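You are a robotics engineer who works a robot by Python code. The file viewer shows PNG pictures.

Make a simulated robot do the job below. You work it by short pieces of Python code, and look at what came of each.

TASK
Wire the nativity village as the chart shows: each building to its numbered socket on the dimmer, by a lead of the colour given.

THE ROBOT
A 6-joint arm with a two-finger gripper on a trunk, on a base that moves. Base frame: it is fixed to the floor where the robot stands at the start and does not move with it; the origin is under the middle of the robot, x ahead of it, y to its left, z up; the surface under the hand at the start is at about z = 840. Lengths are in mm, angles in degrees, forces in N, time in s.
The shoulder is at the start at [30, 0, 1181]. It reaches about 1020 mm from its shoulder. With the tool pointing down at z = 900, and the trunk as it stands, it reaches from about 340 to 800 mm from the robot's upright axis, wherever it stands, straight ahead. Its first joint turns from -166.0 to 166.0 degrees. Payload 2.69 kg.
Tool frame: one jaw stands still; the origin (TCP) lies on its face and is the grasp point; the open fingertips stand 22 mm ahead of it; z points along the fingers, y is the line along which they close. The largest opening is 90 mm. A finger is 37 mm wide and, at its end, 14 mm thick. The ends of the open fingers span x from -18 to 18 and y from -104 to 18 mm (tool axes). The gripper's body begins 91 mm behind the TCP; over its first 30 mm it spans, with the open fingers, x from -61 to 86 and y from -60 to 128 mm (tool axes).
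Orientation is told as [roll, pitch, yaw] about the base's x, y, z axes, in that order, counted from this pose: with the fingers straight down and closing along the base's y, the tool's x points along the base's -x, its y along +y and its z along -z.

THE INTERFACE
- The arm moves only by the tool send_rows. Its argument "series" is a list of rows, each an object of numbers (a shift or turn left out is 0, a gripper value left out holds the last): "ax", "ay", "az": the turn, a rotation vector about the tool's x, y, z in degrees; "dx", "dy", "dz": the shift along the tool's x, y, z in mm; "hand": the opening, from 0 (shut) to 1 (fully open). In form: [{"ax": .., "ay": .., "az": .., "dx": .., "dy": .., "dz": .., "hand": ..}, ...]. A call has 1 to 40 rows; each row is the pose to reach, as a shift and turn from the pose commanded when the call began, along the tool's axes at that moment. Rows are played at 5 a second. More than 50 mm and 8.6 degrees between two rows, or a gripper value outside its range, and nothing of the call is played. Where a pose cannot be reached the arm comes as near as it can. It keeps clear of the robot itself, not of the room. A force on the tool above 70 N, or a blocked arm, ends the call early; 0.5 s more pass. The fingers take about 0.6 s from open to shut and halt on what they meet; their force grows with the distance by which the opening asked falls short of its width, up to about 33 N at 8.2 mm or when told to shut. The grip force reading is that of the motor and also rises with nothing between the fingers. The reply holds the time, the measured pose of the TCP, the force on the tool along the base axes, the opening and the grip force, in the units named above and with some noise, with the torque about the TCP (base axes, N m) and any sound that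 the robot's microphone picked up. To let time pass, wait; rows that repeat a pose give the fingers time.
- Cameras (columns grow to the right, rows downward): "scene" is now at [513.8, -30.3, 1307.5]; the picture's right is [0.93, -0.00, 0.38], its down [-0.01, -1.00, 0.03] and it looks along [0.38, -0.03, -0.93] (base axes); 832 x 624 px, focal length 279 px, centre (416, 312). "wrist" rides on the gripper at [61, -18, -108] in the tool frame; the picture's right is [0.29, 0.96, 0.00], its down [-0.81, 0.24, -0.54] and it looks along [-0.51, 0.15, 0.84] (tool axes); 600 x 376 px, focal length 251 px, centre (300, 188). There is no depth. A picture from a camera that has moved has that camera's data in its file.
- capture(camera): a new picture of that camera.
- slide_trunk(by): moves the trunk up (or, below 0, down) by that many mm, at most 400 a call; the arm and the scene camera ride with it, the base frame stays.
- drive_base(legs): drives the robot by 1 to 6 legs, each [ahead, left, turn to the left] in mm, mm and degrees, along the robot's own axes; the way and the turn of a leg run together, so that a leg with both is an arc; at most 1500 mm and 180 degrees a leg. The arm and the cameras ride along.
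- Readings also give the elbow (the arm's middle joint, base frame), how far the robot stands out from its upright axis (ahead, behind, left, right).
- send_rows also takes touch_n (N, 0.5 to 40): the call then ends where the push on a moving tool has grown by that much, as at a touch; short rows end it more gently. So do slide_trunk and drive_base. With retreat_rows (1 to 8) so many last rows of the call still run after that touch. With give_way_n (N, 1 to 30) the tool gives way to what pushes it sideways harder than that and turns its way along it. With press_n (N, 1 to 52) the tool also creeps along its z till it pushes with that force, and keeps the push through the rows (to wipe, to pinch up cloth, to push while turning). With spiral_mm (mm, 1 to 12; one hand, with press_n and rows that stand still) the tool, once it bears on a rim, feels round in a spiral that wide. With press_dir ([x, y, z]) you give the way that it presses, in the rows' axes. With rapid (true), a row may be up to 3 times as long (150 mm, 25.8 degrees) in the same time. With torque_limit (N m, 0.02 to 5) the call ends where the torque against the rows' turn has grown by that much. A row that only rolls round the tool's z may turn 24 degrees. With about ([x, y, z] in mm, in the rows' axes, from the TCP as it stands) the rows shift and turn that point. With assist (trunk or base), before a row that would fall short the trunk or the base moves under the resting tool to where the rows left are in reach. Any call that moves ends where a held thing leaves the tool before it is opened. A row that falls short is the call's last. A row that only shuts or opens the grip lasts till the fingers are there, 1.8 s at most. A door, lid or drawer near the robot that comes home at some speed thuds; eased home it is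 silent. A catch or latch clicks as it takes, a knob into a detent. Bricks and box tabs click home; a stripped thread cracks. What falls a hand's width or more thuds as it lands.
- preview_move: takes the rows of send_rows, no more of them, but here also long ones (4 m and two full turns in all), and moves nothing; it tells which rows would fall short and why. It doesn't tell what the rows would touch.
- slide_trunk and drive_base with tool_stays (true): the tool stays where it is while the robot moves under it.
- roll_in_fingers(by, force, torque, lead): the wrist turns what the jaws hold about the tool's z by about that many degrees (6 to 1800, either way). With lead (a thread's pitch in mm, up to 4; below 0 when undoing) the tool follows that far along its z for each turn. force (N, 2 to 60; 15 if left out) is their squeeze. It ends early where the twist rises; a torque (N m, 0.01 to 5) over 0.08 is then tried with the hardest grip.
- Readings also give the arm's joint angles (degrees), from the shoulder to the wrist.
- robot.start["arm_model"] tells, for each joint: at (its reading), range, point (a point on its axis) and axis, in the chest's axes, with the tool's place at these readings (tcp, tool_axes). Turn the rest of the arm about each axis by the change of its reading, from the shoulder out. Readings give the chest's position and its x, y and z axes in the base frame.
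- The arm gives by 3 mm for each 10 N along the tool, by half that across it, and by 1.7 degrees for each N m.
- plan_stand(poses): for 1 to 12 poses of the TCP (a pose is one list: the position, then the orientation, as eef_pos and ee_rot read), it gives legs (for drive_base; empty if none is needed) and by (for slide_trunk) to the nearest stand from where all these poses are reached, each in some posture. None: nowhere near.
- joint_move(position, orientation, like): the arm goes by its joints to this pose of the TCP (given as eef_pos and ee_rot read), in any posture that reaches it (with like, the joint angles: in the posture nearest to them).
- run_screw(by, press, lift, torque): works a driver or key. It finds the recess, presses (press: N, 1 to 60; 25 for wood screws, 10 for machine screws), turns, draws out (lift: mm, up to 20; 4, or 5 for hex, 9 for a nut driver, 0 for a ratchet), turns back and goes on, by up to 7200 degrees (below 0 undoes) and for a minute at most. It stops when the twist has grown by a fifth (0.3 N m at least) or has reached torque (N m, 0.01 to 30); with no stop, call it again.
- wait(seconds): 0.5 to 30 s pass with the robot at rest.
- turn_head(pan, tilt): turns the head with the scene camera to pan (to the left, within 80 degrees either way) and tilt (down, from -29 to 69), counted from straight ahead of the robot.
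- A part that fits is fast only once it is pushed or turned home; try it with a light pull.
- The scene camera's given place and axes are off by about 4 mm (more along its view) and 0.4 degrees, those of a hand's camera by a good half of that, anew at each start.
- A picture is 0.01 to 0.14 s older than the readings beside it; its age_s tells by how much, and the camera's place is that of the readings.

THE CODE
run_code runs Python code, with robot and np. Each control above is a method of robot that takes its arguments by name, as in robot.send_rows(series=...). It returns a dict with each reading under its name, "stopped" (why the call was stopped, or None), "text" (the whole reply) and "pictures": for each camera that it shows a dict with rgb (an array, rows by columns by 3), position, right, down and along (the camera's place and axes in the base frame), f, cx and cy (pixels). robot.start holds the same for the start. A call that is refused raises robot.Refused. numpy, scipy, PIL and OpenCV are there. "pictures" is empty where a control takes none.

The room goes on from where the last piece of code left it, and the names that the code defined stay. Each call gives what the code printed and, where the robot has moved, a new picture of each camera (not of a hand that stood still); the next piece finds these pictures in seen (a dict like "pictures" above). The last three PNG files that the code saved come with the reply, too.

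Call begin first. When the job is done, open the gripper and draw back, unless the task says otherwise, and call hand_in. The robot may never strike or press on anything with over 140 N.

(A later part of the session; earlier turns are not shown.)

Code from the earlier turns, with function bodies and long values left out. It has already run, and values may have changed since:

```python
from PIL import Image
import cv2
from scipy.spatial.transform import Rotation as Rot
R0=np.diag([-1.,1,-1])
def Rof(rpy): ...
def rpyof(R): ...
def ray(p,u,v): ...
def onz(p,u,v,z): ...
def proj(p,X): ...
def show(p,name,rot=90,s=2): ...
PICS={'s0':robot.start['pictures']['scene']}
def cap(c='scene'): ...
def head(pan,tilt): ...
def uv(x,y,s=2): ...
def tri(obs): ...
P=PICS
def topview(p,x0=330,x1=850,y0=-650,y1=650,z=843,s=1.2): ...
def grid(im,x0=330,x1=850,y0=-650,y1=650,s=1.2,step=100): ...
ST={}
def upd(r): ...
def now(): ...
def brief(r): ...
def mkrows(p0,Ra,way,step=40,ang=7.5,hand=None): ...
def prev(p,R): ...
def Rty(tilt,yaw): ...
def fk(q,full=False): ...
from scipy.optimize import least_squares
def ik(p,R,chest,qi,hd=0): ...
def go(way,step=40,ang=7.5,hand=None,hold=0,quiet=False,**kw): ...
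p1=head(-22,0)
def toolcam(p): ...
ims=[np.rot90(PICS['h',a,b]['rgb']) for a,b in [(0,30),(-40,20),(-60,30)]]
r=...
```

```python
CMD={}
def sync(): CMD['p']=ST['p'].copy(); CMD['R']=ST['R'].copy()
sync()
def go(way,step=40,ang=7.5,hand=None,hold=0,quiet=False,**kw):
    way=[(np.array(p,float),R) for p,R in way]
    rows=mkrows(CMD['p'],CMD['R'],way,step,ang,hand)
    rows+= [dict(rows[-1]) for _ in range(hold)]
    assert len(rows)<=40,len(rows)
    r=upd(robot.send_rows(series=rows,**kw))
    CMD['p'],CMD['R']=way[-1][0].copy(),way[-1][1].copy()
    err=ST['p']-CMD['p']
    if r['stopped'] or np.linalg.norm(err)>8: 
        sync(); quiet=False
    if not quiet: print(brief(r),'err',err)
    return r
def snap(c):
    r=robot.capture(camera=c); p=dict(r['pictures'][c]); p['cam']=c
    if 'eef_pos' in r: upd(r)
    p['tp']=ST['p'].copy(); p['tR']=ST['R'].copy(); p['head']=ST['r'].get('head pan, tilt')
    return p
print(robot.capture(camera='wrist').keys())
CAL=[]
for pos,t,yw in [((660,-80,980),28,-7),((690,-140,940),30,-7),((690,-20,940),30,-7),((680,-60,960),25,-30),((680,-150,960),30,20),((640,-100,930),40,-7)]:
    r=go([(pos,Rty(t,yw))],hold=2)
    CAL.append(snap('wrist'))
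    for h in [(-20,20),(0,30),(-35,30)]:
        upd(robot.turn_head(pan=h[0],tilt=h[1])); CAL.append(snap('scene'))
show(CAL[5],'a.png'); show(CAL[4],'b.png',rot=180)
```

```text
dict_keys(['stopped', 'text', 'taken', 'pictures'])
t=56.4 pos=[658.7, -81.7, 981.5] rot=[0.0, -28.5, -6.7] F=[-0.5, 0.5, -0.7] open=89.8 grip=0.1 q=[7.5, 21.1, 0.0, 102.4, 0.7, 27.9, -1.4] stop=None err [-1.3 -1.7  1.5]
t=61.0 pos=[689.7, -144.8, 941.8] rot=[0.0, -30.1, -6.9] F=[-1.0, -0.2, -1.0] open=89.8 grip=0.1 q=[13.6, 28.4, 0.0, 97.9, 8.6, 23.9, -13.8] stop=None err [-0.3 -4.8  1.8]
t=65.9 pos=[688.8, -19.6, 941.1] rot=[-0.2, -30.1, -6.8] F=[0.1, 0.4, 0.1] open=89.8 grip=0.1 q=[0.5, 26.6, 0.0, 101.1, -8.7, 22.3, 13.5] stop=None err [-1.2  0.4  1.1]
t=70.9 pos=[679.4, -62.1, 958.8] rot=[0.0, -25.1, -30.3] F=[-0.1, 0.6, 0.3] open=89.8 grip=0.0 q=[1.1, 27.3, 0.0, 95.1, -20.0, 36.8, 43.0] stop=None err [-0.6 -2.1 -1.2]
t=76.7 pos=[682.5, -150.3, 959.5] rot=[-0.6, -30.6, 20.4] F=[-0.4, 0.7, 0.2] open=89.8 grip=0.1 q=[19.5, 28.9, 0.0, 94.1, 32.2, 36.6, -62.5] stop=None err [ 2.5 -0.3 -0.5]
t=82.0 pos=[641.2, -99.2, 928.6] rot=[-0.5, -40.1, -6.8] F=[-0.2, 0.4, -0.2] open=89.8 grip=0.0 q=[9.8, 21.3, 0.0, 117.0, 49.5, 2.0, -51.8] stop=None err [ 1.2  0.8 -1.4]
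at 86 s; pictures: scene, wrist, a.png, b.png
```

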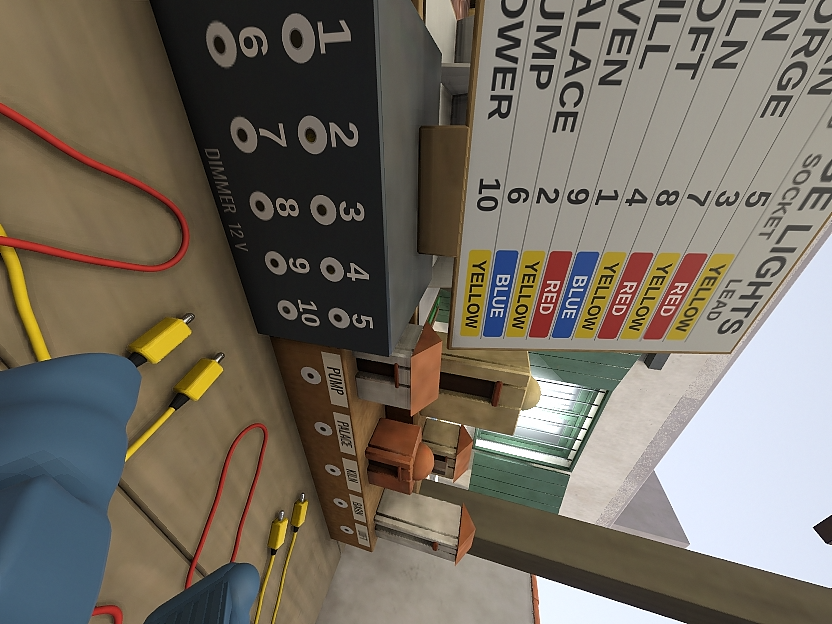

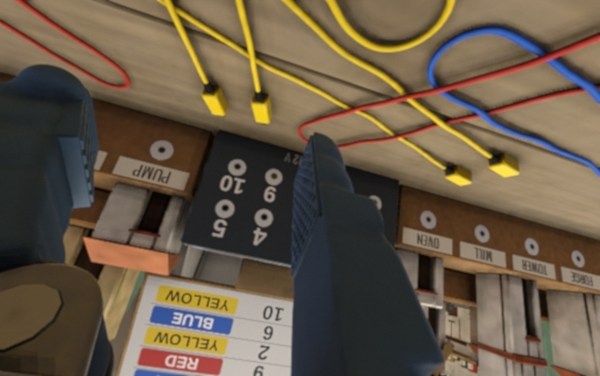

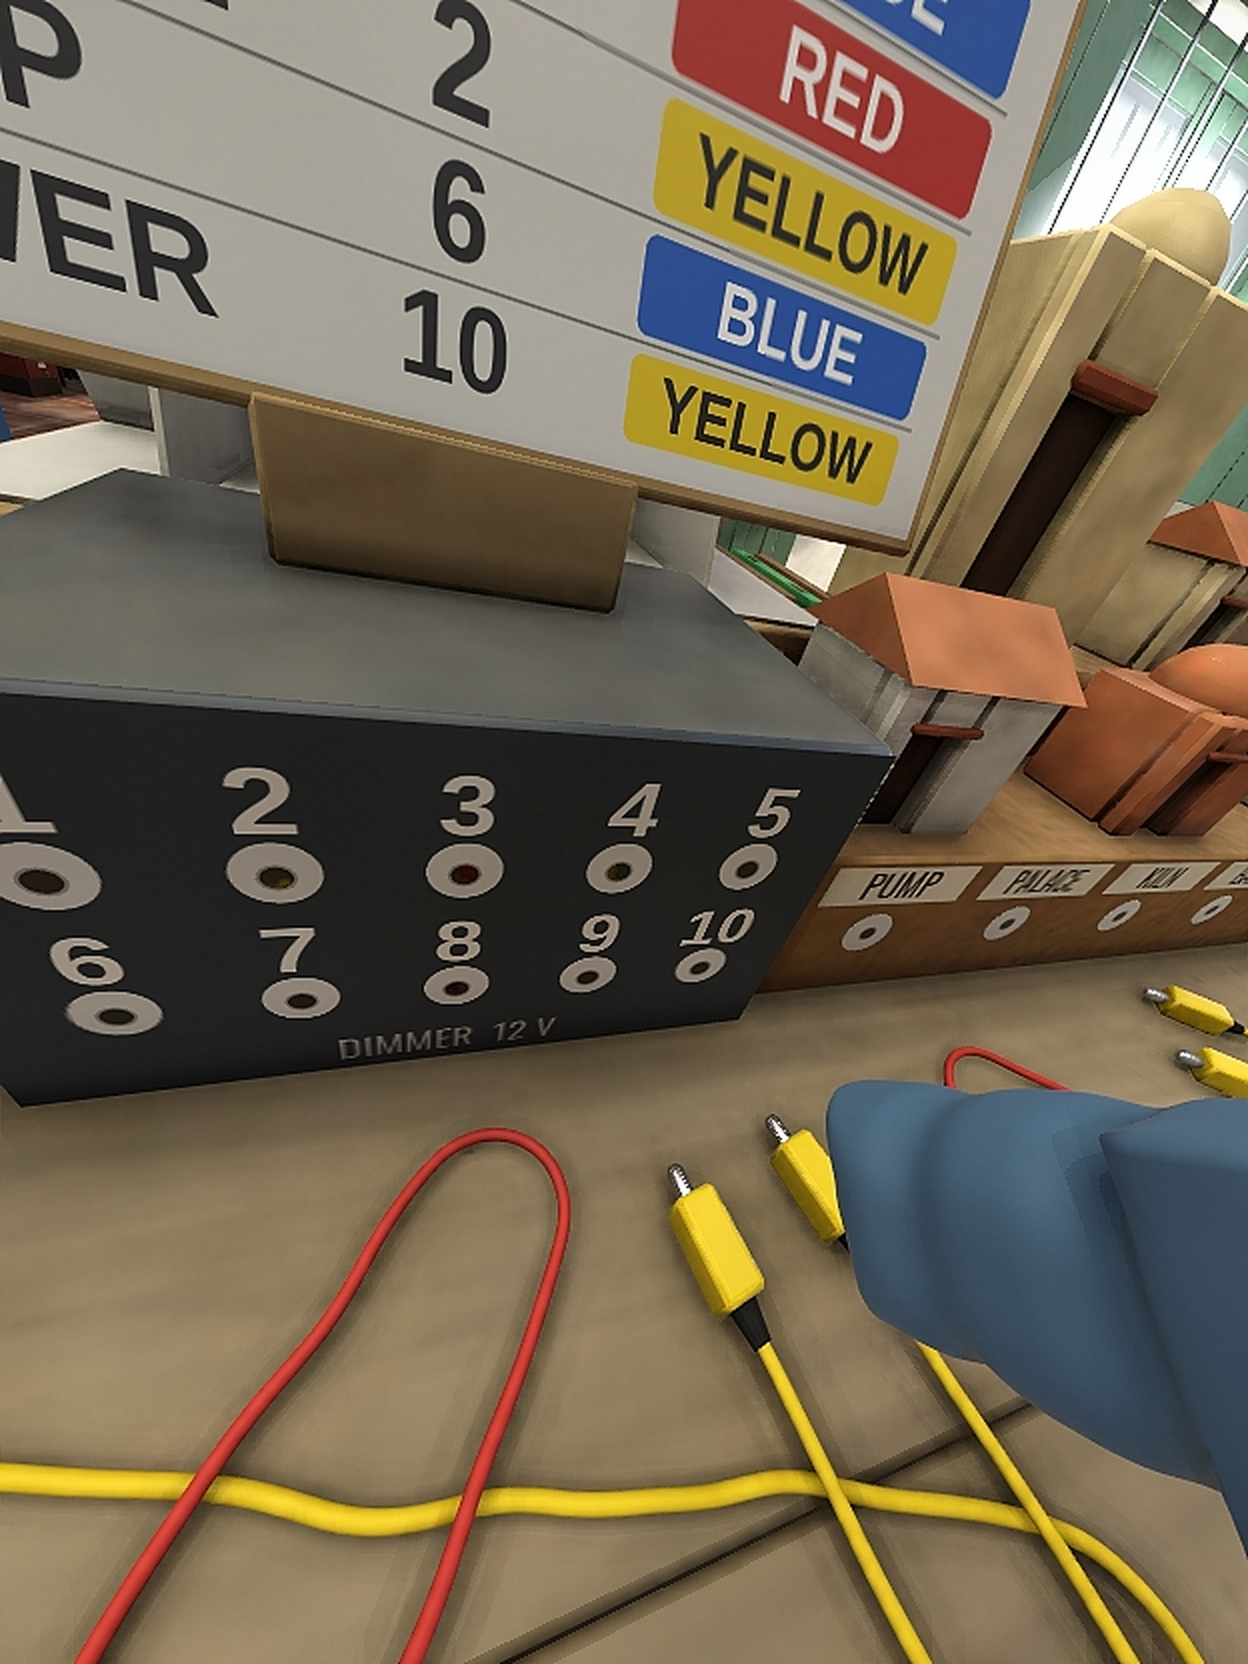

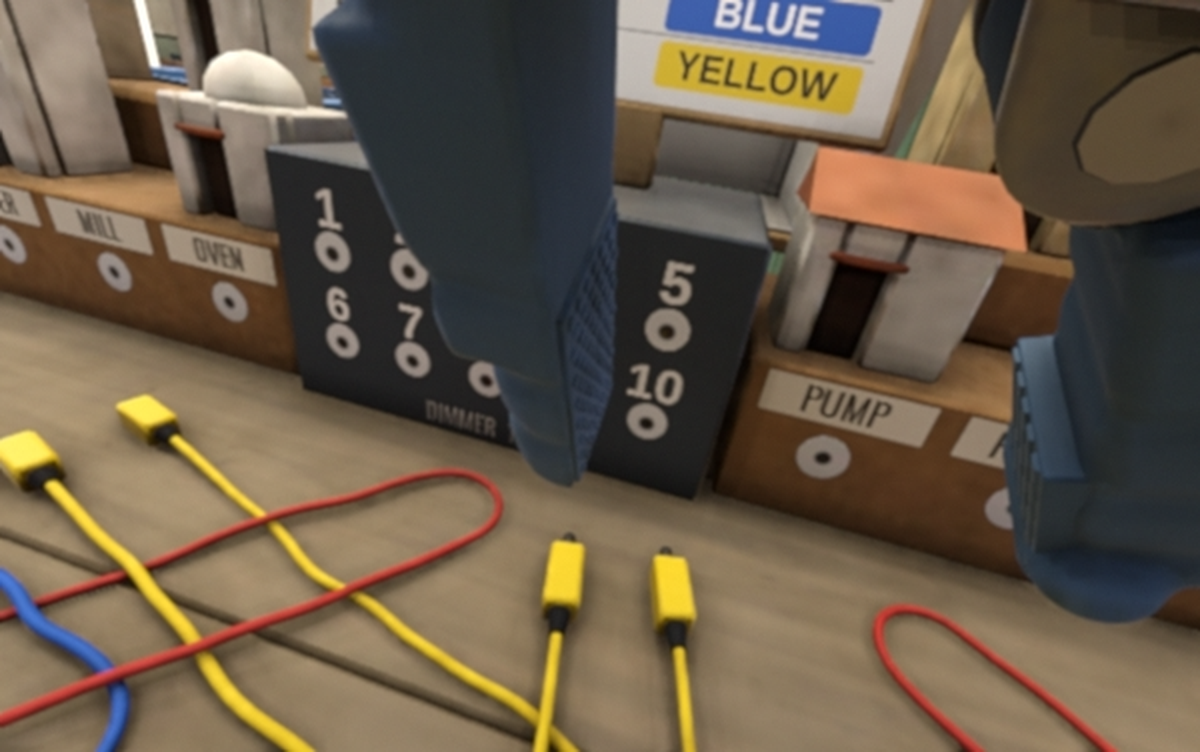

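```python
NAMES=['INN','FORGE','TOWER','MILL','OVEN','PUMP','PALACE','KILN','BARN','LOFT']
def frame(yaw):
    a=np.radians(yaw);return np.array([np.cos(a),np.sin(a),0]),np.array([-np.sin(a),np.cos(a),0]),np.array([0,0,1.])
def sockets(v):
    # v: x,y,z of socket 8, yaw, row gap, terrace setback, terrace z, terrace first offset, pitch, dimmer pitch
    n,u,z=frame(v[3]);o=np.array(v[:3]);S={}
    for i in range(5):
        S[str(i+6)]=o+u*(2-i)*v[9]; S[str(i+1)]=S[str(i+6)]+z*v[4]
        S[NAMES[4-i]]=o+n*v[5]+z*v[6]+u*(v[7]+i*v[8]); S[NAMES[5+i]]=o+n*v[5]+z*v[6]-u*(v[7]+i*v[8])
    return S
V=np.array([787.5,-82,879.5,-7,44,10,-1.5,160,80,40])
COR={'scene':np.zeros(6),'wrist':np.zeros(6)}
def cc(p,cor=None):
    c=COR[p.get('cam','scene')] if cor is None else cor
    B=np.stack([p['right'],p['down'],p['along']],1)
    B=Rot.from_matrix(B).as_matrix()
    B2=B@Rot.from_rotvec(np.radians(c[3:6])).as_matrix()
    q=dict(p);q['position']=np.array(p['position'])+B@c[:3];q['right'],q['down'],q['along']=B2.T
    if len(c)>6: q['f']=p['f']*(1+c[6]/100)
    return q
def patch(p,o,a,b,h=20,s=4):
    g=(np.arange(-h*s,h*s+1))/s
    A,B=np.meshgrid(g,g);W=o+A[...,None]*a+B[...,None]*b
    q=proj(p,W)-.5
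    ok=((W-p['position'])@p['along']>5)&(q[...,0]>0)&(q[...,0]<p['rgb'].shape[1]-1)&(q[...,1]>0)&(q[...,1]<p['rgb'].shape[0]-1)
    return cv2.remap(p['rgb'],q[...,0].astype('f4'),q[...,1].astype('f4'),cv2.INTER_CUBIC),ok
def ringT(s=4,ro=10,ri=3.7,h=12):
    g=np.arange(-h*s,h*s+1)/s;A,B=np.meshgrid(g,g);r=np.hypot(A,B)
    return cv2.GaussianBlur(((r<ro)&(r>ri)).astype('f4'),(0,0),2)
RT=ringT()
def findring(p,X,yaw,h=22):
    n,u,z=frame(yaw);im,ok=patch(p,X,-u,-z,h)
    if ok.mean()<.999: return None
    g=im.min(2).astype('f4');m=cv2.matchTemplate(g,RT,cv2.TM_CCOEFF_NORMED)
    i,j=np.unravel_index(m.argmax(),m.shape)
    if not(0<i<m.shape[0]-1 and 0<j<m.shape[1]-1): return None
    di=.5*(m[i-1,j]-m[i+1,j])/(m[i-1,j]-2*m[i,j]+m[i+1,j]);dj=.5*(m[i,j-1]-m[i,j+1])/(m[i,j-1]-2*m[i,j]+m[i,j+1])
    c=(m.shape[0]-1)/2
    Y=X-u*(j+dj-c)/4-z*(i+di-c)/4
    return Y,m[i,j],im
ALL=CAL+[dict(PICS[k],cam='scene') for k in PICS if k not in('hand0',)]
def detect(ALL):
    obs=[];S=sockets(V)
    for i,p in enumerate(ALL):
        q=cc(p)
        for k,X in S.items():
            if np.linalg.norm(X-q['position'])>480: continue
            f=findring(q,X,V[3])
            if f and f[1]>.8: obs.append((i,k,proj(q,f[0]),f[1]))
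    return obs
OBS=detect(ALL);print(len(OBS),np.mean([o[3] for o in OBS]))
def fit(ALL,OBS,withf=False):
    global V
    by={}
    for i,k,q,s in OBS: by.setdefault(i,[]).append((k,q))
    m=7 if withf else 6
    def f(x):
        S=sockets(x[:10]);c={'scene':x[10:10+m],'wrist':x[10+m:]};res=[]
        for i,l in by.items():
            q=cc(ALL[i],c[ALL[i]['cam']]);res.append((proj(q,np.array([S[k] for k,_ in l]))-np.array([a for _,a in l])).ravel())
        return np.concatenate(res)
    x0=np.r_[V,np.zeros(2*m)]
    s=least_squares(f,x0,loss='soft_l1',f_scale=.5)
    print('rms',np.sqrt(np.mean(s.fun**2)),'V',s.x[:10],'scene',s.x[10:10+m],'wrist',s.x[10+m:])
    return s,by
s,by=fit(ALL,OBS,True)
s,by=fit(ALL,OBS)
V=s.x[:10];COR={'scene':s.x[10:16],'wrist':s.x[16:]}
k=0
for i,l in by.items():
    e=s.fun[k:k+2*len(l)].reshape(-1,2);k+=2*len(l);print(i,ALL[i]['cam'],len(l),e.mean(0),e.std(0))
```

```text
291 0.8471046
rms 0.2711797352019789 V [790.91 -84.54 879.78  -7.19  45.97   9.94  -0.13 160.19  80.1   40.08] scene [ 0.82  0.57 -1.28 -0.12  0.39 -0.12  0.02] wrist [-0.6  -1.51  2.86 -0.36 -0.07  0.12 -0.13]
rms 0.271371242360865 V [790.91 -84.55 879.78  -7.19  45.96   9.94  -0.13 160.19  80.11  40.08] scene [ 0.83  0.57 -1.23 -0.12  0.39 -0.12] wrist [-0.66 -1.55  2.53 -0.37 -0.06  0.12]
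0 wrist 11 [ 0.17 -0.11] [0.31 0.08]
1 scene 8 [-0.05 -0.03] [0.06 0.06]
2 scene 9 [ 0.03 -0.08] [0.06 0.04]
3 scene 3 [0.03 0.03] [0.01 0.02]
4 wrist 10 [ 0.32 -0.16] [0.34 0.13]
5 scene 3 [ 0.04 -0.05] [0.02 0.03]
6 scene 3 [0.03 0.04] [0.03 0.1 ]
7 scene 4 [0.04 0.01] [0.04 0.03]
8 wrist 11 [-0.82 -0.35] [0.17 0.1 ]
9 scene 5 [-0.09 -0.17] [0.06 0.04]
10 scene 5 [ 0.01 -0.18] [0.1  0.01]
11 scene 3 [-0.05 -0.04] [0.03 0.04]
12 wrist 10 [-0.11 -0.02] [0.21 0.2 ]
13 scene 2 [-0.01 -0.04] [0.   0.03]
14 scene 7 [ 0.11 -0.14] [0.07 0.08]
15 scene 3 [ 0.   -0.05] [0.04 0.04]
16 wrist 6 [0.47 1.55] [0.06 0.69]
17 scene 6 [-0.05  0.1 ] [0.07 0.03]
18 scene 6 [0.12 0.15] [0.08 0.03]
19 scene 6 [0.11 0.19] [0.03 0.06]
20 wrist 8 [0.14 0.8 ] [0.29 0.31]
21 scene 6 [-0.1   0.02] [0.03 0.04]
22 scene 8 [-0.01 -0.09] [0.06 0.05]
23 scene 7 [-0.02  0.03] [0.06 0.03]
24 scene 4 [ 0.06 -0.  ] [0.06 0.03]
27 scene 4 [-0.   0.1] [0.04 0.03]
29 scene 15 [-0.07  0.08] [0.05 0.05]
30 scene 8 [-0.03  0.  ] [0.04 0.03]
31 scene 11 [-0.05  0.17] [0.05 0.02]
32 scene 13 [-0.02 -0.04] [0.03 0.04]
33 scene 13 [-0.05 -0.03] [0.04 0.03]
34 scene 13 [ 0.   -0.03] [0.03 0.04]
37 scene 13 [-0.   -0.01] [0.06 0.06]
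39 scene 12 [ 0.03 -0.02] [0.04 0.03]
40 scene 11 [0.03 0.05] [0.05 0.04]
41 scene 12 [-0.02 -0.  ] [0.04 0.05]
42 scene 1 [-0.01  0.1 ] [0. 0.]
44 scene 11 [-0.01 -0.06] [0.05 0.05]
at 86 s; pictures: none, as the robot has not moved
```

```python
S=sockets(V);EN,EU,EZ=frame(V[3]);YAW=V[3]
def crop(p,X,hw=30,size=400):
    q=cc(p);c=proj(q,X);d=(np.array(X)-q['position'])@q['along'];r=hw*q['f']/d
    g=(np.arange(size)+.5)/size*2*r-r;A,B=np.meshgrid(g,g)
    im=cv2.remap(p['rgb'],(c[0]+A-.5).astype('f4'),(c[1]+B-.5).astype('f4'),cv2.INTER_CUBIC)
    return im,(lambda Y:(proj(q,Y)-c+r)/(2*r)*size)
def vcam(p,X,hw=30,size=400,up=(0,0,1)):
    # virtual camera aimed at X
    q=cc(p);X=np.array(X,float);a=X-q['position'];d=np.linalg.norm(a);a/=d
    r=np.cross(a,up);r/=np.linalg.norm(r);dn=np.cross(a,r)
    v=dict(position=q['position'],along=a,right=r,down=dn,f=size/2*d/hw,cx=size/2,cy=size/2)
    g=(np.arange(size)+.5-size/2)/v['f'];A,B=np.meshgrid(g,g)
    W=q['position']+100*(a+A[...,None]*r+B[...,None]*dn);m=proj(q,W)-.5
    v['rgb']=cv2.remap(p['rgb'],m[...,0].astype('f4'),m[...,1].astype('f4'),cv2.INTER_CUBIC)
    return v
def colmask(im,col):
    f=im.astype('f4');R_,G,B=f[...,0],f[...,1],f[...,2];s=f.sum(2)+30
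    if col=='Y': x=((R_+G)/2-B)/s; lo,hi=.2,.3; x=np.where(G>.6*R_,x,0)
    if col=='R': x=(R_-np.maximum(G,B))/s; lo,hi=.15,.3
    if col=='B': x=(B-(R_*.5+G*.5))/s; lo,hi=.12,.26
    return np.clip((x-lo)/(hi-lo),0,1)
X=np.array([716,-143,848])
vs=[vcam(CAL[i],X,35,400) for i in (1,2,5,6,9,10,14,22)]
Image.fromarray(np.vstack([np.hstack([v['rgb'] for v in vs[:4]]),np.hstack([v['rgb'] for v in vs[4:]])])).save('a.png')
```

```text
at 86 s; pictures: a.png
```

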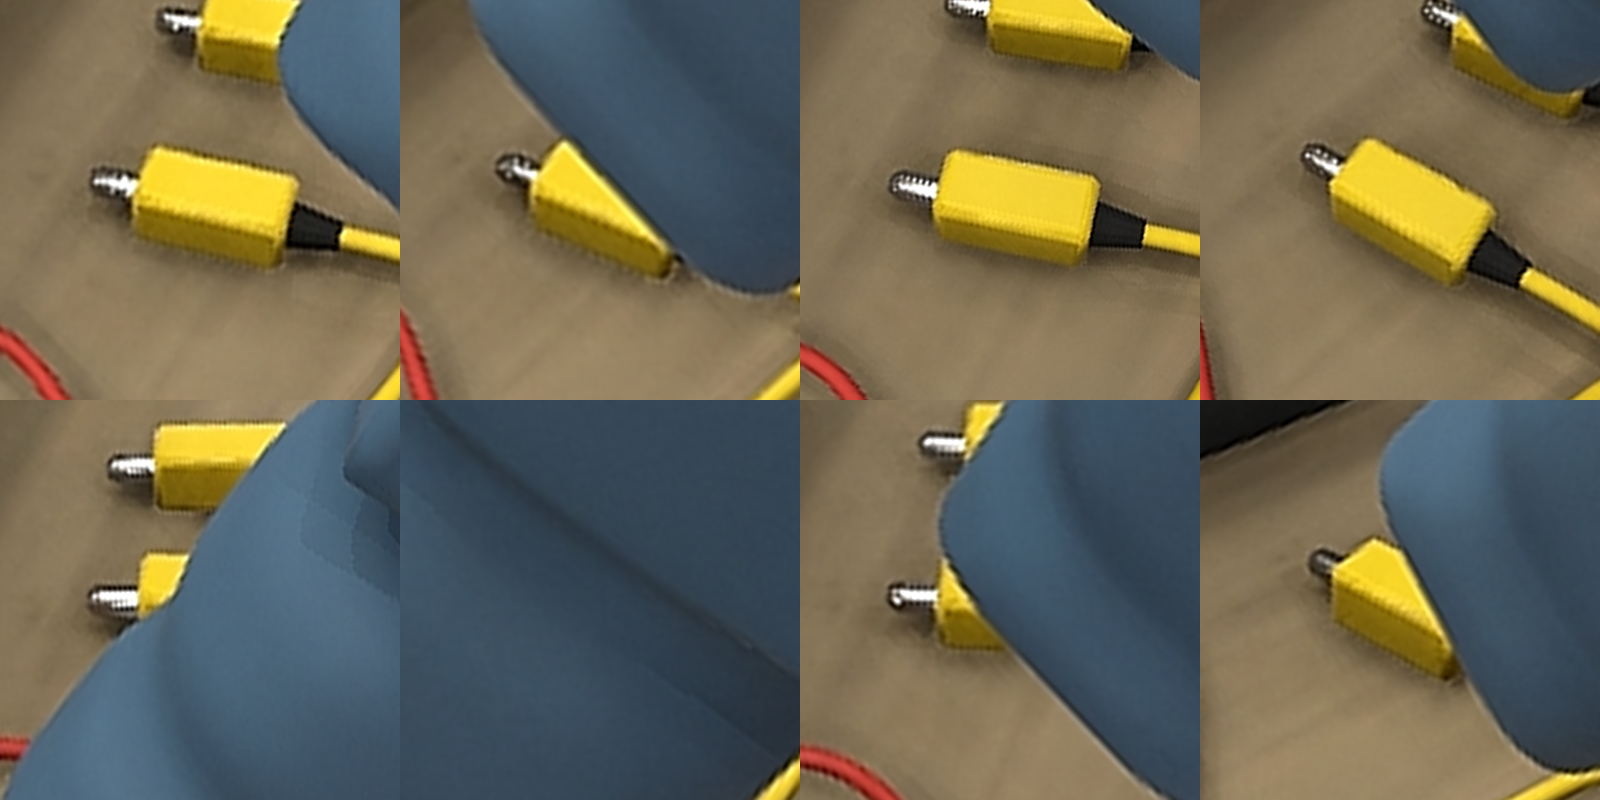

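```python
from scipy.spatial import ConvexHull
SG=np.array([[a,b,c] for a in(-1,1) for b in(-1,1) for c in(-1,1)],float)
def sdpoly(P2,Q):
    h=ConvexHull(P2);A=P2[h.vertices];B=np.roll(A,-1,0);E=B-A
    D=Q[:,None]-A[None];t=np.clip((D*E).sum(2)/(E*E).sum(1),0,1)
    d=np.linalg.norm(D-t[...,None]*E,axis=2).min(1)
    ins=((Q@h.equations[:,:2].T+h.equations[:,2])<0).all(1)
    return np.where(ins,-d,d)
def blob(v,col,X,open_mm=6.5):
    sc=v['f']/np.linalg.norm(X-v['position'])
    m=(cv2.GaussianBlur(colmask(v['rgb'],col),(0,0),1)>.5).astype('u1')
    k=int(open_mm*sc)|1
    o=cv2.morphologyEx(m,cv2.MORPH_OPEN,cv2.getStructuringElement(cv2.MORPH_ELLIPSE,(k,k)))
    n,lab,st,ce=cv2.connectedComponentsWithStats(o)
    if n<2: return None
    c=proj(v,X);i=1+np.argmin(np.linalg.norm(ce[1:]-c,axis=1))
    k2=int(3*sc)|1
    mm=m&cv2.dilate((lab==i).astype('u1'),cv2.getStructuringElement(cv2.MORPH_ELLIPSE,(k2,k2)))
    C=max(cv2.findContours(mm,cv2.RETR_EXTERNAL,cv2.CHAIN_APPROX_NONE)[0],key=len)[:,0].astype(float)
    hull=cv2.convexHull(C.astype('f4'))[:,0]
    keep=-sdpoly(hull.astype(float),C)<.6*sc
    # drop points on the finger's edge
    f=v['rgb'].astype('f4');fing=((f[...,2]-f[...,0]>12)&(f[...,1]-f[...,0]>8)&(f[...,2]-f[...,1]<.32*f[...,2])).astype('u1')
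    fing=cv2.morphologyEx(fing,cv2.MORPH_OPEN,np.ones((k2,k2),'u1'))
    fing=cv2.dilate(fing,np.ones((int(4*sc)|1,)*2,'u1'))
    keep&=fing[C[:,1].astype(int),C[:,0].astype(int)]==0
    return C[keep][::3]+.5
DIM=np.array([28,14,14,1.5])
def plugres(vs,c,Rp,dim):
    W=c+(SG*(dim[:3]/2-dim[3]))@Rp.T;res=[]
    for v in vs:
        sc=v['f']/np.linalg.norm(c-v['position'])
        res.append((sdpoly(proj(v,W),v['C'])+.5)/sc-dim[3])
    return np.concatenate(res)
def Rp_(y,p=0,r=0): return Rot.from_euler('ZYX',[y,p,r],degrees=True).as_matrix()
def drawplug(v,c,Rp,dim=None):
    dim=DIM if dim is None else dim
    im=v['rgb'].copy();q=proj(v,c+(SG*dim[:3]/2)@Rp.T)
    for i in range(8):
        for j in range(i):
            if np.abs(SG[i]-SG[j]).sum()==2: cv2.line(im,tuple((q[i]*8).astype(int)),tuple((q[j]*8).astype(int)),(0,255,0),1,cv2.LINE_AA,3)
    for a in v.get('C',[]): cv2.circle(im,tuple(a.astype(int)),1,(255,0,255),-1)
    for t in (PIN,):
        a=proj(v,c+Rp[:,0]*(dim[0]/2+t));cv2.drawMarker(im,tuple(a.astype(int)),(0,255,255),0,12,1)
    return im
PIN=10
vs=[vcam(p,X,35,400) for p in (CAL[1],CAL[5],CAL[6],CAL[23],CAL[4],dict(PICS['e'],cam='scene'),dict(PICS['g'],cam='scene'),CAL[17])]
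for v in vs: v['C']=blob(v,'Y',X)
s=least_squares(lambda x:plugres(vs,x[:3],Rp_(x[3]),x[4:]),np.r_[X,0,DIM],loss='soft_l1',f_scale=.2,diff_step=None,x_scale=1)
print(s.x,np.std(s.fun))
ims=[drawplug(v,s.x[:3],Rp_(s.x[3]),s.x[4:]) for v in vs]
Image.fromarray(np.vstack([np.hstack(ims[:4]),np.hstack(ims[4:])])).save('a.png')
```

```text
[ 713.31 -142.7   847.86    5.28   27.01   13.6    14.71    3.53] 0.420761592800835
at 86 s; pictures: a.png
```

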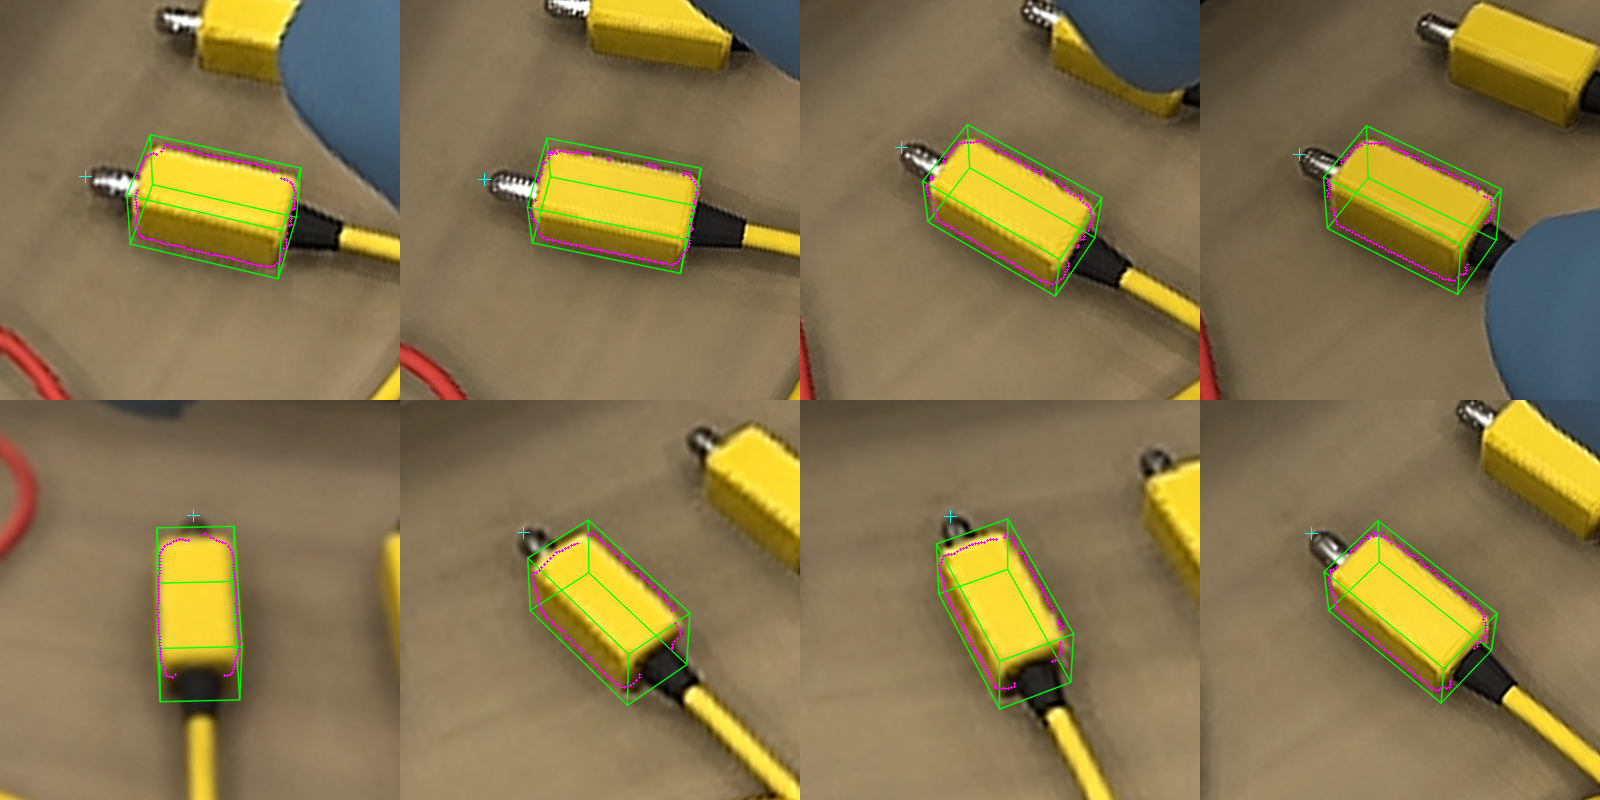

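```python
DIM=np.array([26.5,13.8,14.4,2.8])
r=go([((620,-80,1000),Rty(28,0))],hold=2)
def grip(mm,n=3,quiet=False):
    r=upd(robot.send_rows(series=[{'hand':float(mm/90)} for _ in range(n)]))
    if not quiet: print(brief(r))
    return r
upd(robot.turn_head(pan=-45,tilt=45))
A=[];B=[]
for o in (50,30,14,0):
    r=grip(o); print('ahead',r['stands out'][0]+r['robot x, y, heading'][0]-r['eef_pos'][0], r['stands out'])
    p=snap('scene');w=snap('wrist');X=ST['p']+ST['R']@np.array([0,-10,0])
    A.append(vcam(p,X,55,400,up=-ST['R'][:,2])['rgb']);B.append(vcam(w,X,55,400,up=-ST['R'][:,2])['rgb'])
Image.fromarray(np.vstack([np.hstack(A),np.hstack(B)])).save('a.png')
```

```text
t=87.5 pos=[620.0, -82.2, 999.7] rot=[-0.5, -28.4, 0.2] F=[0.5, -0.2, -0.7] open=89.8 grip=0.0 q=[9.5, 15.4, 0.0, 107.9, 8.5, 28.7, -16.0] stop=None err [ 0.  -2.2 -0.3]
t=89.6 pos=[619.9, -81.8, 1000.0] rot=[-0.5, -28.4, 0.1] F=[-0.5, 0.1, 1.2] open=50.1 grip=0.1 q=[9.5, 15.4, 0.0, 107.8, 8.5, 28.8, -16.0] stop=None
ahead 26.0 [645.0, 270.0, 270.0, 270.0]
t=90.6 pos=[620.0, -82.2, 999.7] rot=[-0.5, -28.3, 0.1] F=[0.7, 0.0, 0.1] open=29.9 grip=0.2 q=[9.6, 15.4, 0.0, 107.8, 8.5, 28.9, -16.0] stop=None
ahead 25.899999999999977 [645.0, 270.0, 270.0, 270.0]
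t=91.8 pos=[620.0, -81.9, 1000.0] rot=[-0.4, -28.2, 0.1] F=[-0.3, -0.4, -0.8] open=14.1 grip=0.1 q=[9.5, 15.4, 0.0, 107.7, 8.5, 29.0, -16.0] stop=None
ahead 24.899999999999977 [644.0, 270.0, 270.0, 270.0]
t=92.8 pos=[620.0, -82.3, 999.7] rot=[-0.4, -28.2, 0.1] F=[-0.2, 0.0, 0.6] open=0.0 grip=25.1 q=[9.6, 15.5, 0.0, 107.7, 8.6, 29.1, -16.0] stop=None
ahead 24.899999999999977 [644.0, 270.0, 270.0, 270.0]
at 93 s; pictures: scene, wrist, a.png
```

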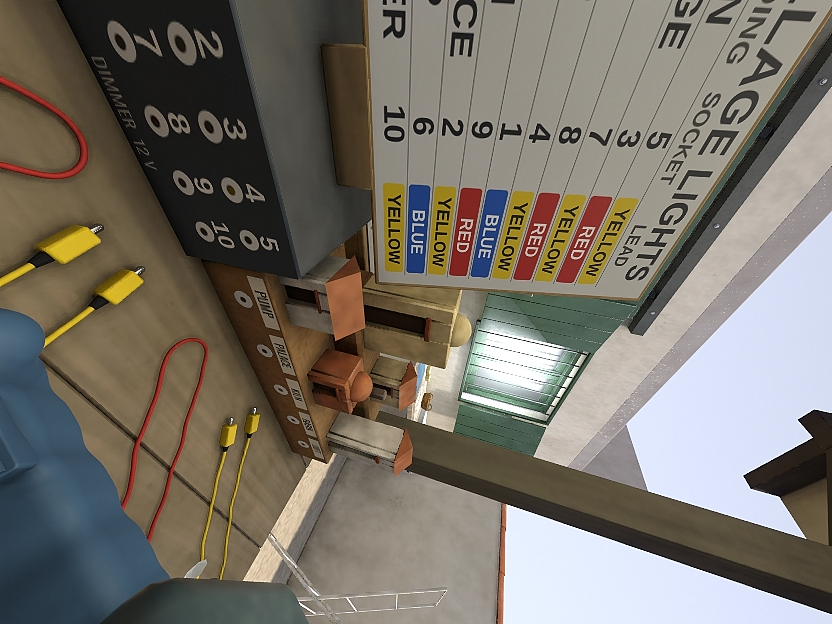

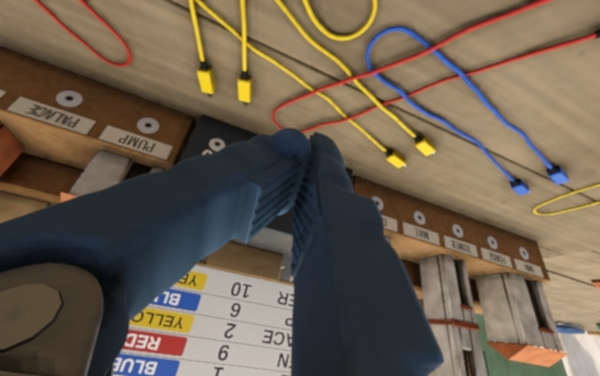

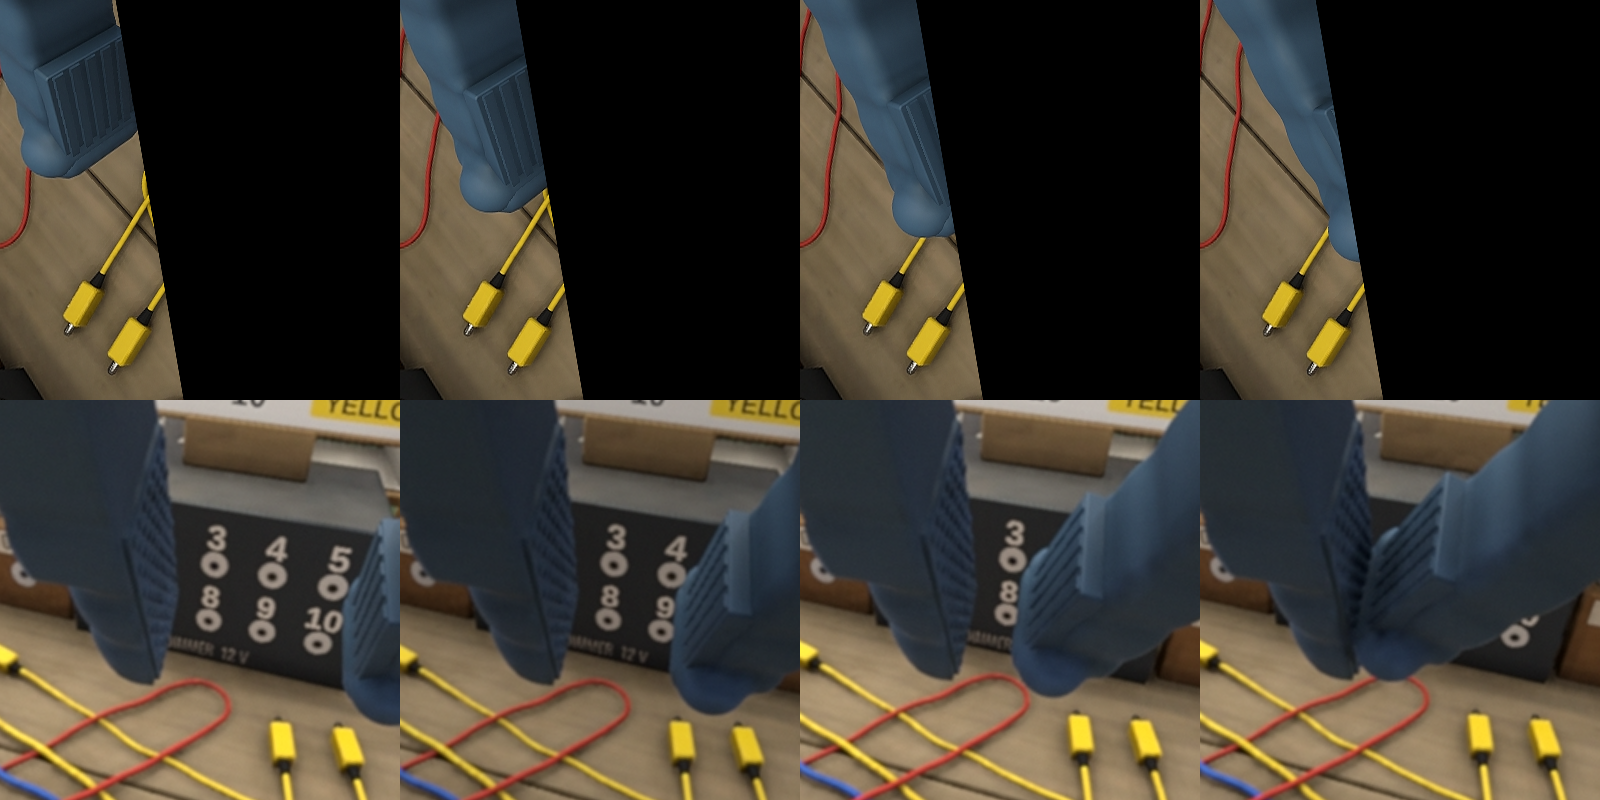

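```python
grip(14)
FV=[]
for h in [(-35,40),(-28,45),(-20,30),(0,10),(25,35),(35,45)]:
    upd(robot.turn_head(pan=h[0],tilt=h[1])); FV.append(snap('scene'))
FV.append(snap('wrist'))
def totool(p):
    q=cc(p);R=p['tR'];o=dict(q);o['position']=R.T@(q['position']-p['tp'])
    for k in('right','down','along'): o[k]=R.T@q[k]
    return o
def vcam0(q,X,hw=30,size=400,up=(0,0,1)):
    X=np.array(X,float);a=X-q['position'];d=np.linalg.norm(a);a/=d
    r=np.cross(a,up);r/=np.linalg.norm(r);dn=np.cross(a,r)
    v=dict(position=q['position'],along=a,right=r,down=dn,f=size/2*d/hw,cx=size/2,cy=size/2)
    g=(np.arange(size)+.5-size/2)/v['f'];A,B=np.meshgrid(g,g)
    W=q['position']+100*(a+A[...,None]*r+B[...,None]*dn);m=proj(q,W)-.5
    v['rgb']=cv2.remap(q['rgb'],m[...,0].astype('f4'),m[...,1].astype('f4'),cv2.INTER_CUBIC)
    return v
def line(im,v,A,B,c): cv2.line(im,tuple((proj(v,A)*8).astype(int)),tuple((proj(v,B)*8).astype(int)),c,1,cv2.LINE_AA,3)
ims=[];FVV=[]
for p in FV:
    v=vcam0(totool(p),(0,-8,10),32,450,up=(0,0,-1));FVV.append(v);im=(255*(v['rgb']/255.)**.6).astype('u1')
    for y,c in((0,(255,0,0)),(-14,(0,255,0))):
        Q=np.array([[-18,y,0],[-18,y,22],[18,y,22],[18,y,0]],float)
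        for i in range(4): line(im,v,Q[i],Q[(i+1)%4],c)
    ims.append(im)
ims.append(ims[0]*0)
Image.fromarray(np.vstack([np.hstack(ims[:4]),np.hstack(ims[4:])])).save('a.png')
for t in (0,10,15,20):
    r=go([((620,-80,1000),Rty(t,0))],quiet=True,hold=2);o=[]
    for h in [(-20,20),(0,20),(20,20),(40,20)]:
        r=upd(robot.turn_head(pan=h[0],tilt=h[1]));o.append(round(r['stands out'][0]+r['robot x, y, heading'][0]-r['eef_pos'][0],1))
    print(t,r['ee_rot'],o)
```

```text
t=93.8 pos=[620.0, -82.0, 1000.0] rot=[-0.4, -28.1, 0.1] F=[0.3, 0.6, 0.3] open=14.0 grip=0.2 q=[9.6, 15.5, 0.0, 107.6, 8.5, 29.2, -16.0] stop=None
0 [-0.2, -0.3, 0.0] [72.6, 46.6, 46.6, 46.6]
10 [-0.1, -10.2, 0.0] [54.3, 31.3, 29.3, 29.3]
15 [-0.5, -15.2, 0.0] [46.4, 26.4, 24.4, 24.4]
20 [-0.4, -20.3, 0.1] [33.7, 22.7, 22.7, 22.7]
at 126 s; pictures: scene, wrist, a.png
```

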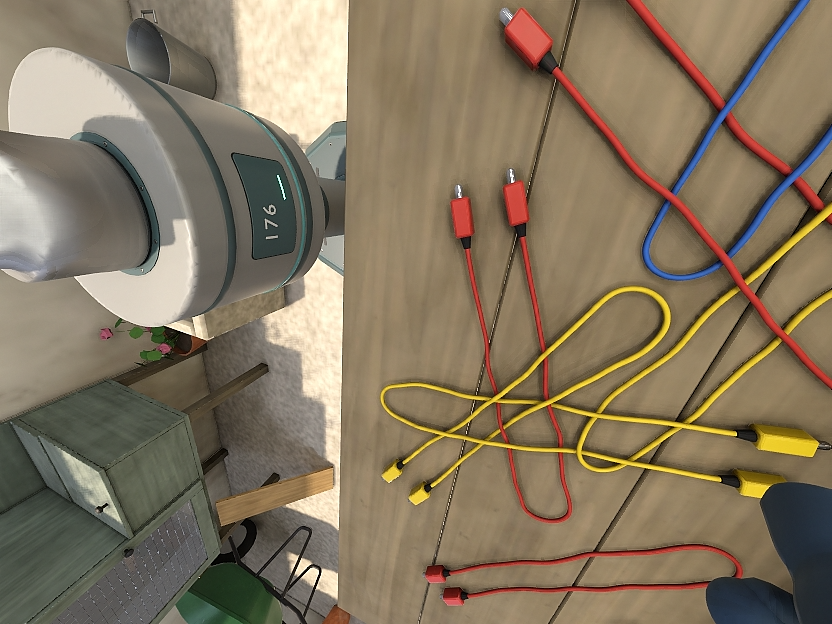

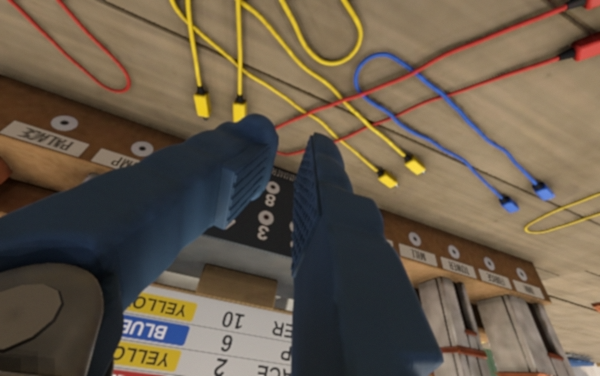

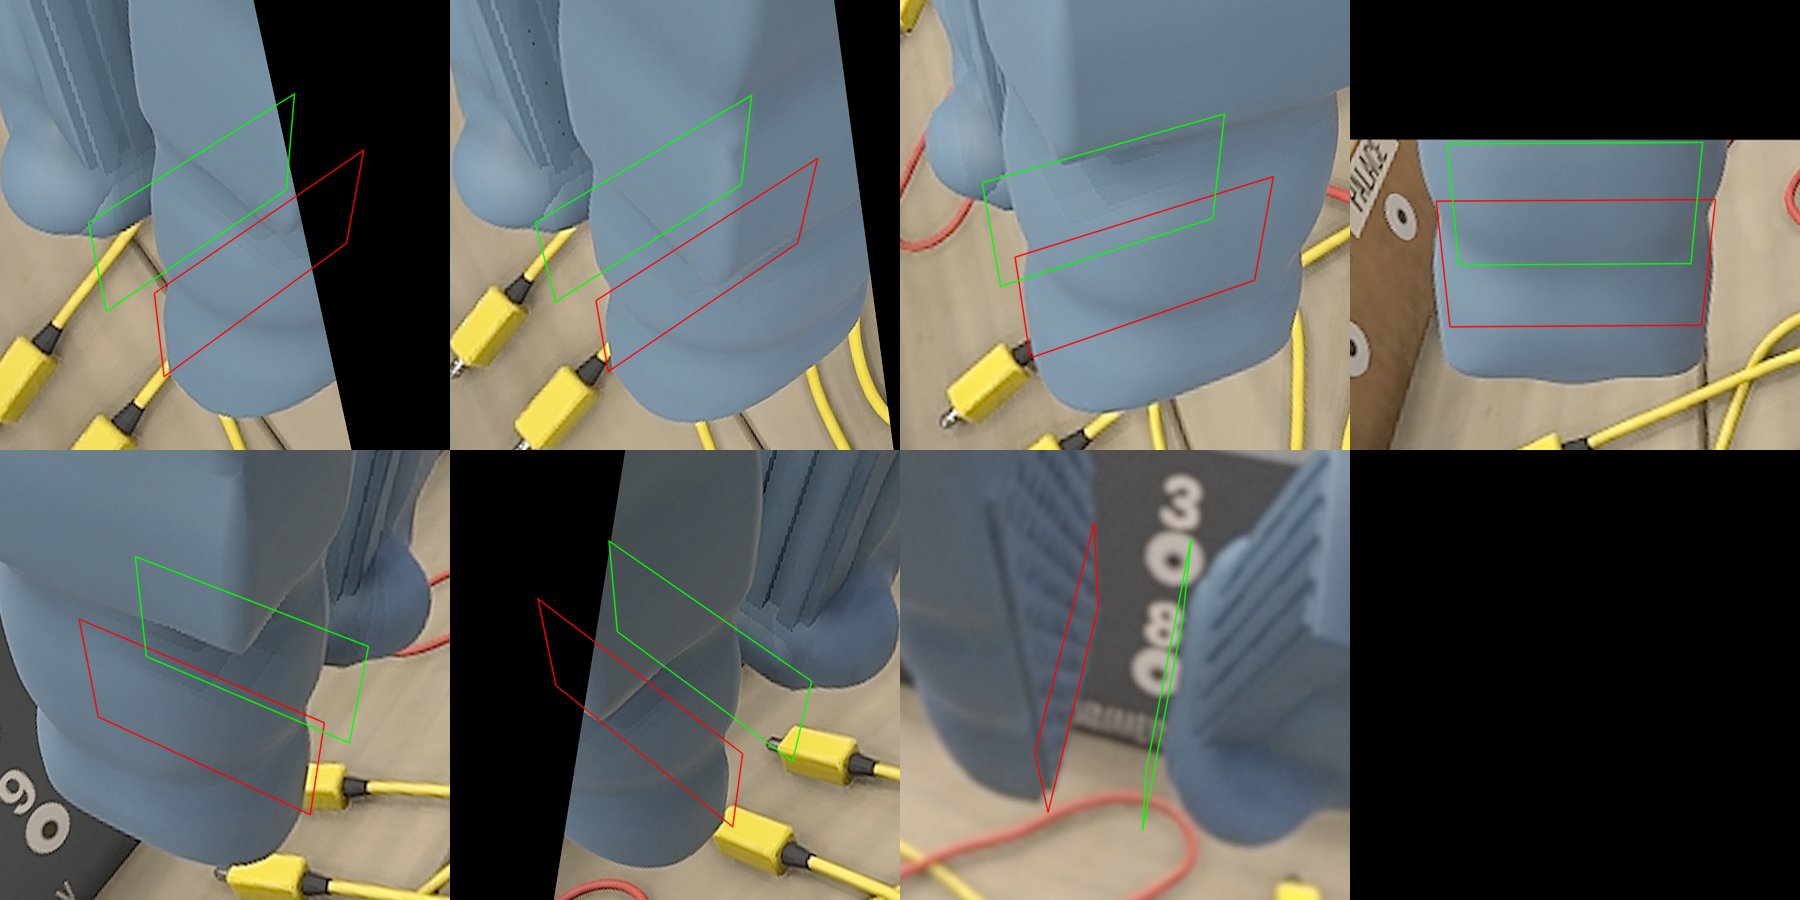

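```python
O8=S['8']
def vil(X): X=np.asarray(X,float)-O8; return np.array([X@EN,X@EU,X[...,2]+O8[2]]).T
def unvil(n,u,z): return O8+EN*n+EU*u+EZ*(z-O8[2])
O={'tower foot L':[('f',(582,711,2)),('e',(185,742,2)),('s0',(277,633,2))],
'tower foot R':[('f',(628,709,2)),('e',(250,746,2)),('s0',(330,641,2))],
'tower band R':[('f',(563,584,2)),('e',(165,584,2)),('s0',(272,545,2))],
'tower top R':[('f',(508,393,2)),('e',(95,331,2)),('s0',(168,378,2))],
'inn roof R':[('f',(428,600,2)),('s0',(55,517,2)),('a',(100,787,1.6))],
'inn roof L':[('f',(356,615,2)),('a',(20,785,1.6)),('b',(385,583,1.6))],
'pump roof L':[('e',(997,708,2)),('g',(527,655,2)),('s0',(843,658,2))],
'pump roof R':[('e',(1164,716,2)),('g',(649,686,2)),('s0',(946,670,2))],
'loft roof R':[('g',(1019,697,2)),('c',(720,651,1.6))],
'oven top L':[('e',(380,672,2)),('f',(742,617,2)),('s0',(428,600,2))],
'terrace top R of left':[('e',(524,783,2)),('f',(886,722,2)),('s0',(527,678,2))],
'chart BL':[('e',(478,592,2)),('f',(835,520,2)),('s0',(490,528,2))],
'chart BR':[('e',(1033,615,2)),('g',(572,578,2)),('s0',(893,573,2))],
}
for k,o in O.items():
    X,e=tri([(cc(P[n]),uv(*q)) for n,q in o]); print(k,vil(X).round(1),np.abs(e).max())
grip(25); upd(robot.turn_head(pan=10,tilt=20))
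SUP=[]
for yw in (90,-90):
  for a in (-20,-10,0,10,20,35):
    R=Rof([0,-a,0])@R0.T@Rof([0,0,yw])
    r=go([((560,-80,1050),R)],quiet=True,hold=1)
    d=r['stands out'][0]+r['robot x, y, heading'][0]-r['eef_pos'][0]
    SUP.append((ST['R'][0].copy(),d));print(yw,a,ST['R'][0],round(d,1))
r=go([((560,-80,1050),Rty(15,0))])
```

```text
tower foot L [ 30.  347.4 918.8] 0.2
tower foot R [ 25.4 298.  922. ] 0.5
tower band R [  20.5  297.6 1020.7] 5.7
tower top R [  36.2  297.4 1117.7] 13.4
inn roof R [  28.1  449.4 1025.8] 4.0
inn roof L [  19.1  529.3 1030.5] 0.6
pump roof L [  16.4 -121.3  980.5] 0.4
pump roof R [  16.5 -196.3  980.9] 0.9
loft roof R [  19.8 -509.3 1050.2] 0.0
oven top L [ 31.2 198.1 976.3] 1.7
terrace top R of left [ 17.9 122.  912.6] 2.3
chart BL [  81.5  153.9 1004.6] 0.2
chart BR [  79.5 -152.5 1005.1] 1.0
t=127.2 pos=[620.3, -81.3, 998.9] rot=[-0.4, -20.2, 0.1] F=[-0.2, 0.6, -0.4] open=24.5 grip=0.1 q=[8.8, 18.3, 0.0, 101.4, 4.1, 40.0, -11.4] stop=None
90 -20 [ 0.   -0.94 -0.34] 136.0
90 -10 [ 0.   -0.99 -0.17] 90.5
90 0 [-0.   -1.    0.01] 59.9
90 10 [-0.   -0.98  0.18] 45.8
90 20 [-0.   -0.94  0.35] 45.2
90 35 [-0.   -0.82  0.58] 43.9
-90 -20 [-0.    0.94 -0.34] 161.2
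-90 -10 [-0.    0.99 -0.17] 140.7
-90 0 [-0.    1.    0.01] 118.0
-90 10 [-0.    0.98  0.18] 92.7
-90 20 [-0.    0.94  0.35] 75.3
-90 35 [-0.    0.81  0.58] 46.8
t=150.5 pos=[560.3, -80.1, 1047.7] rot=[-0.1, -15.5, -0.1] F=[0.0, -0.7, 0.2] open=24.5 grip=0.1 q=[9.7, 10.4, 0.0, 103.4, 3.2, 50.9, -11.4] stop=None err [ 0.3 -0.1 -2.3]
at 150 s; pictures: scene, wrist
```

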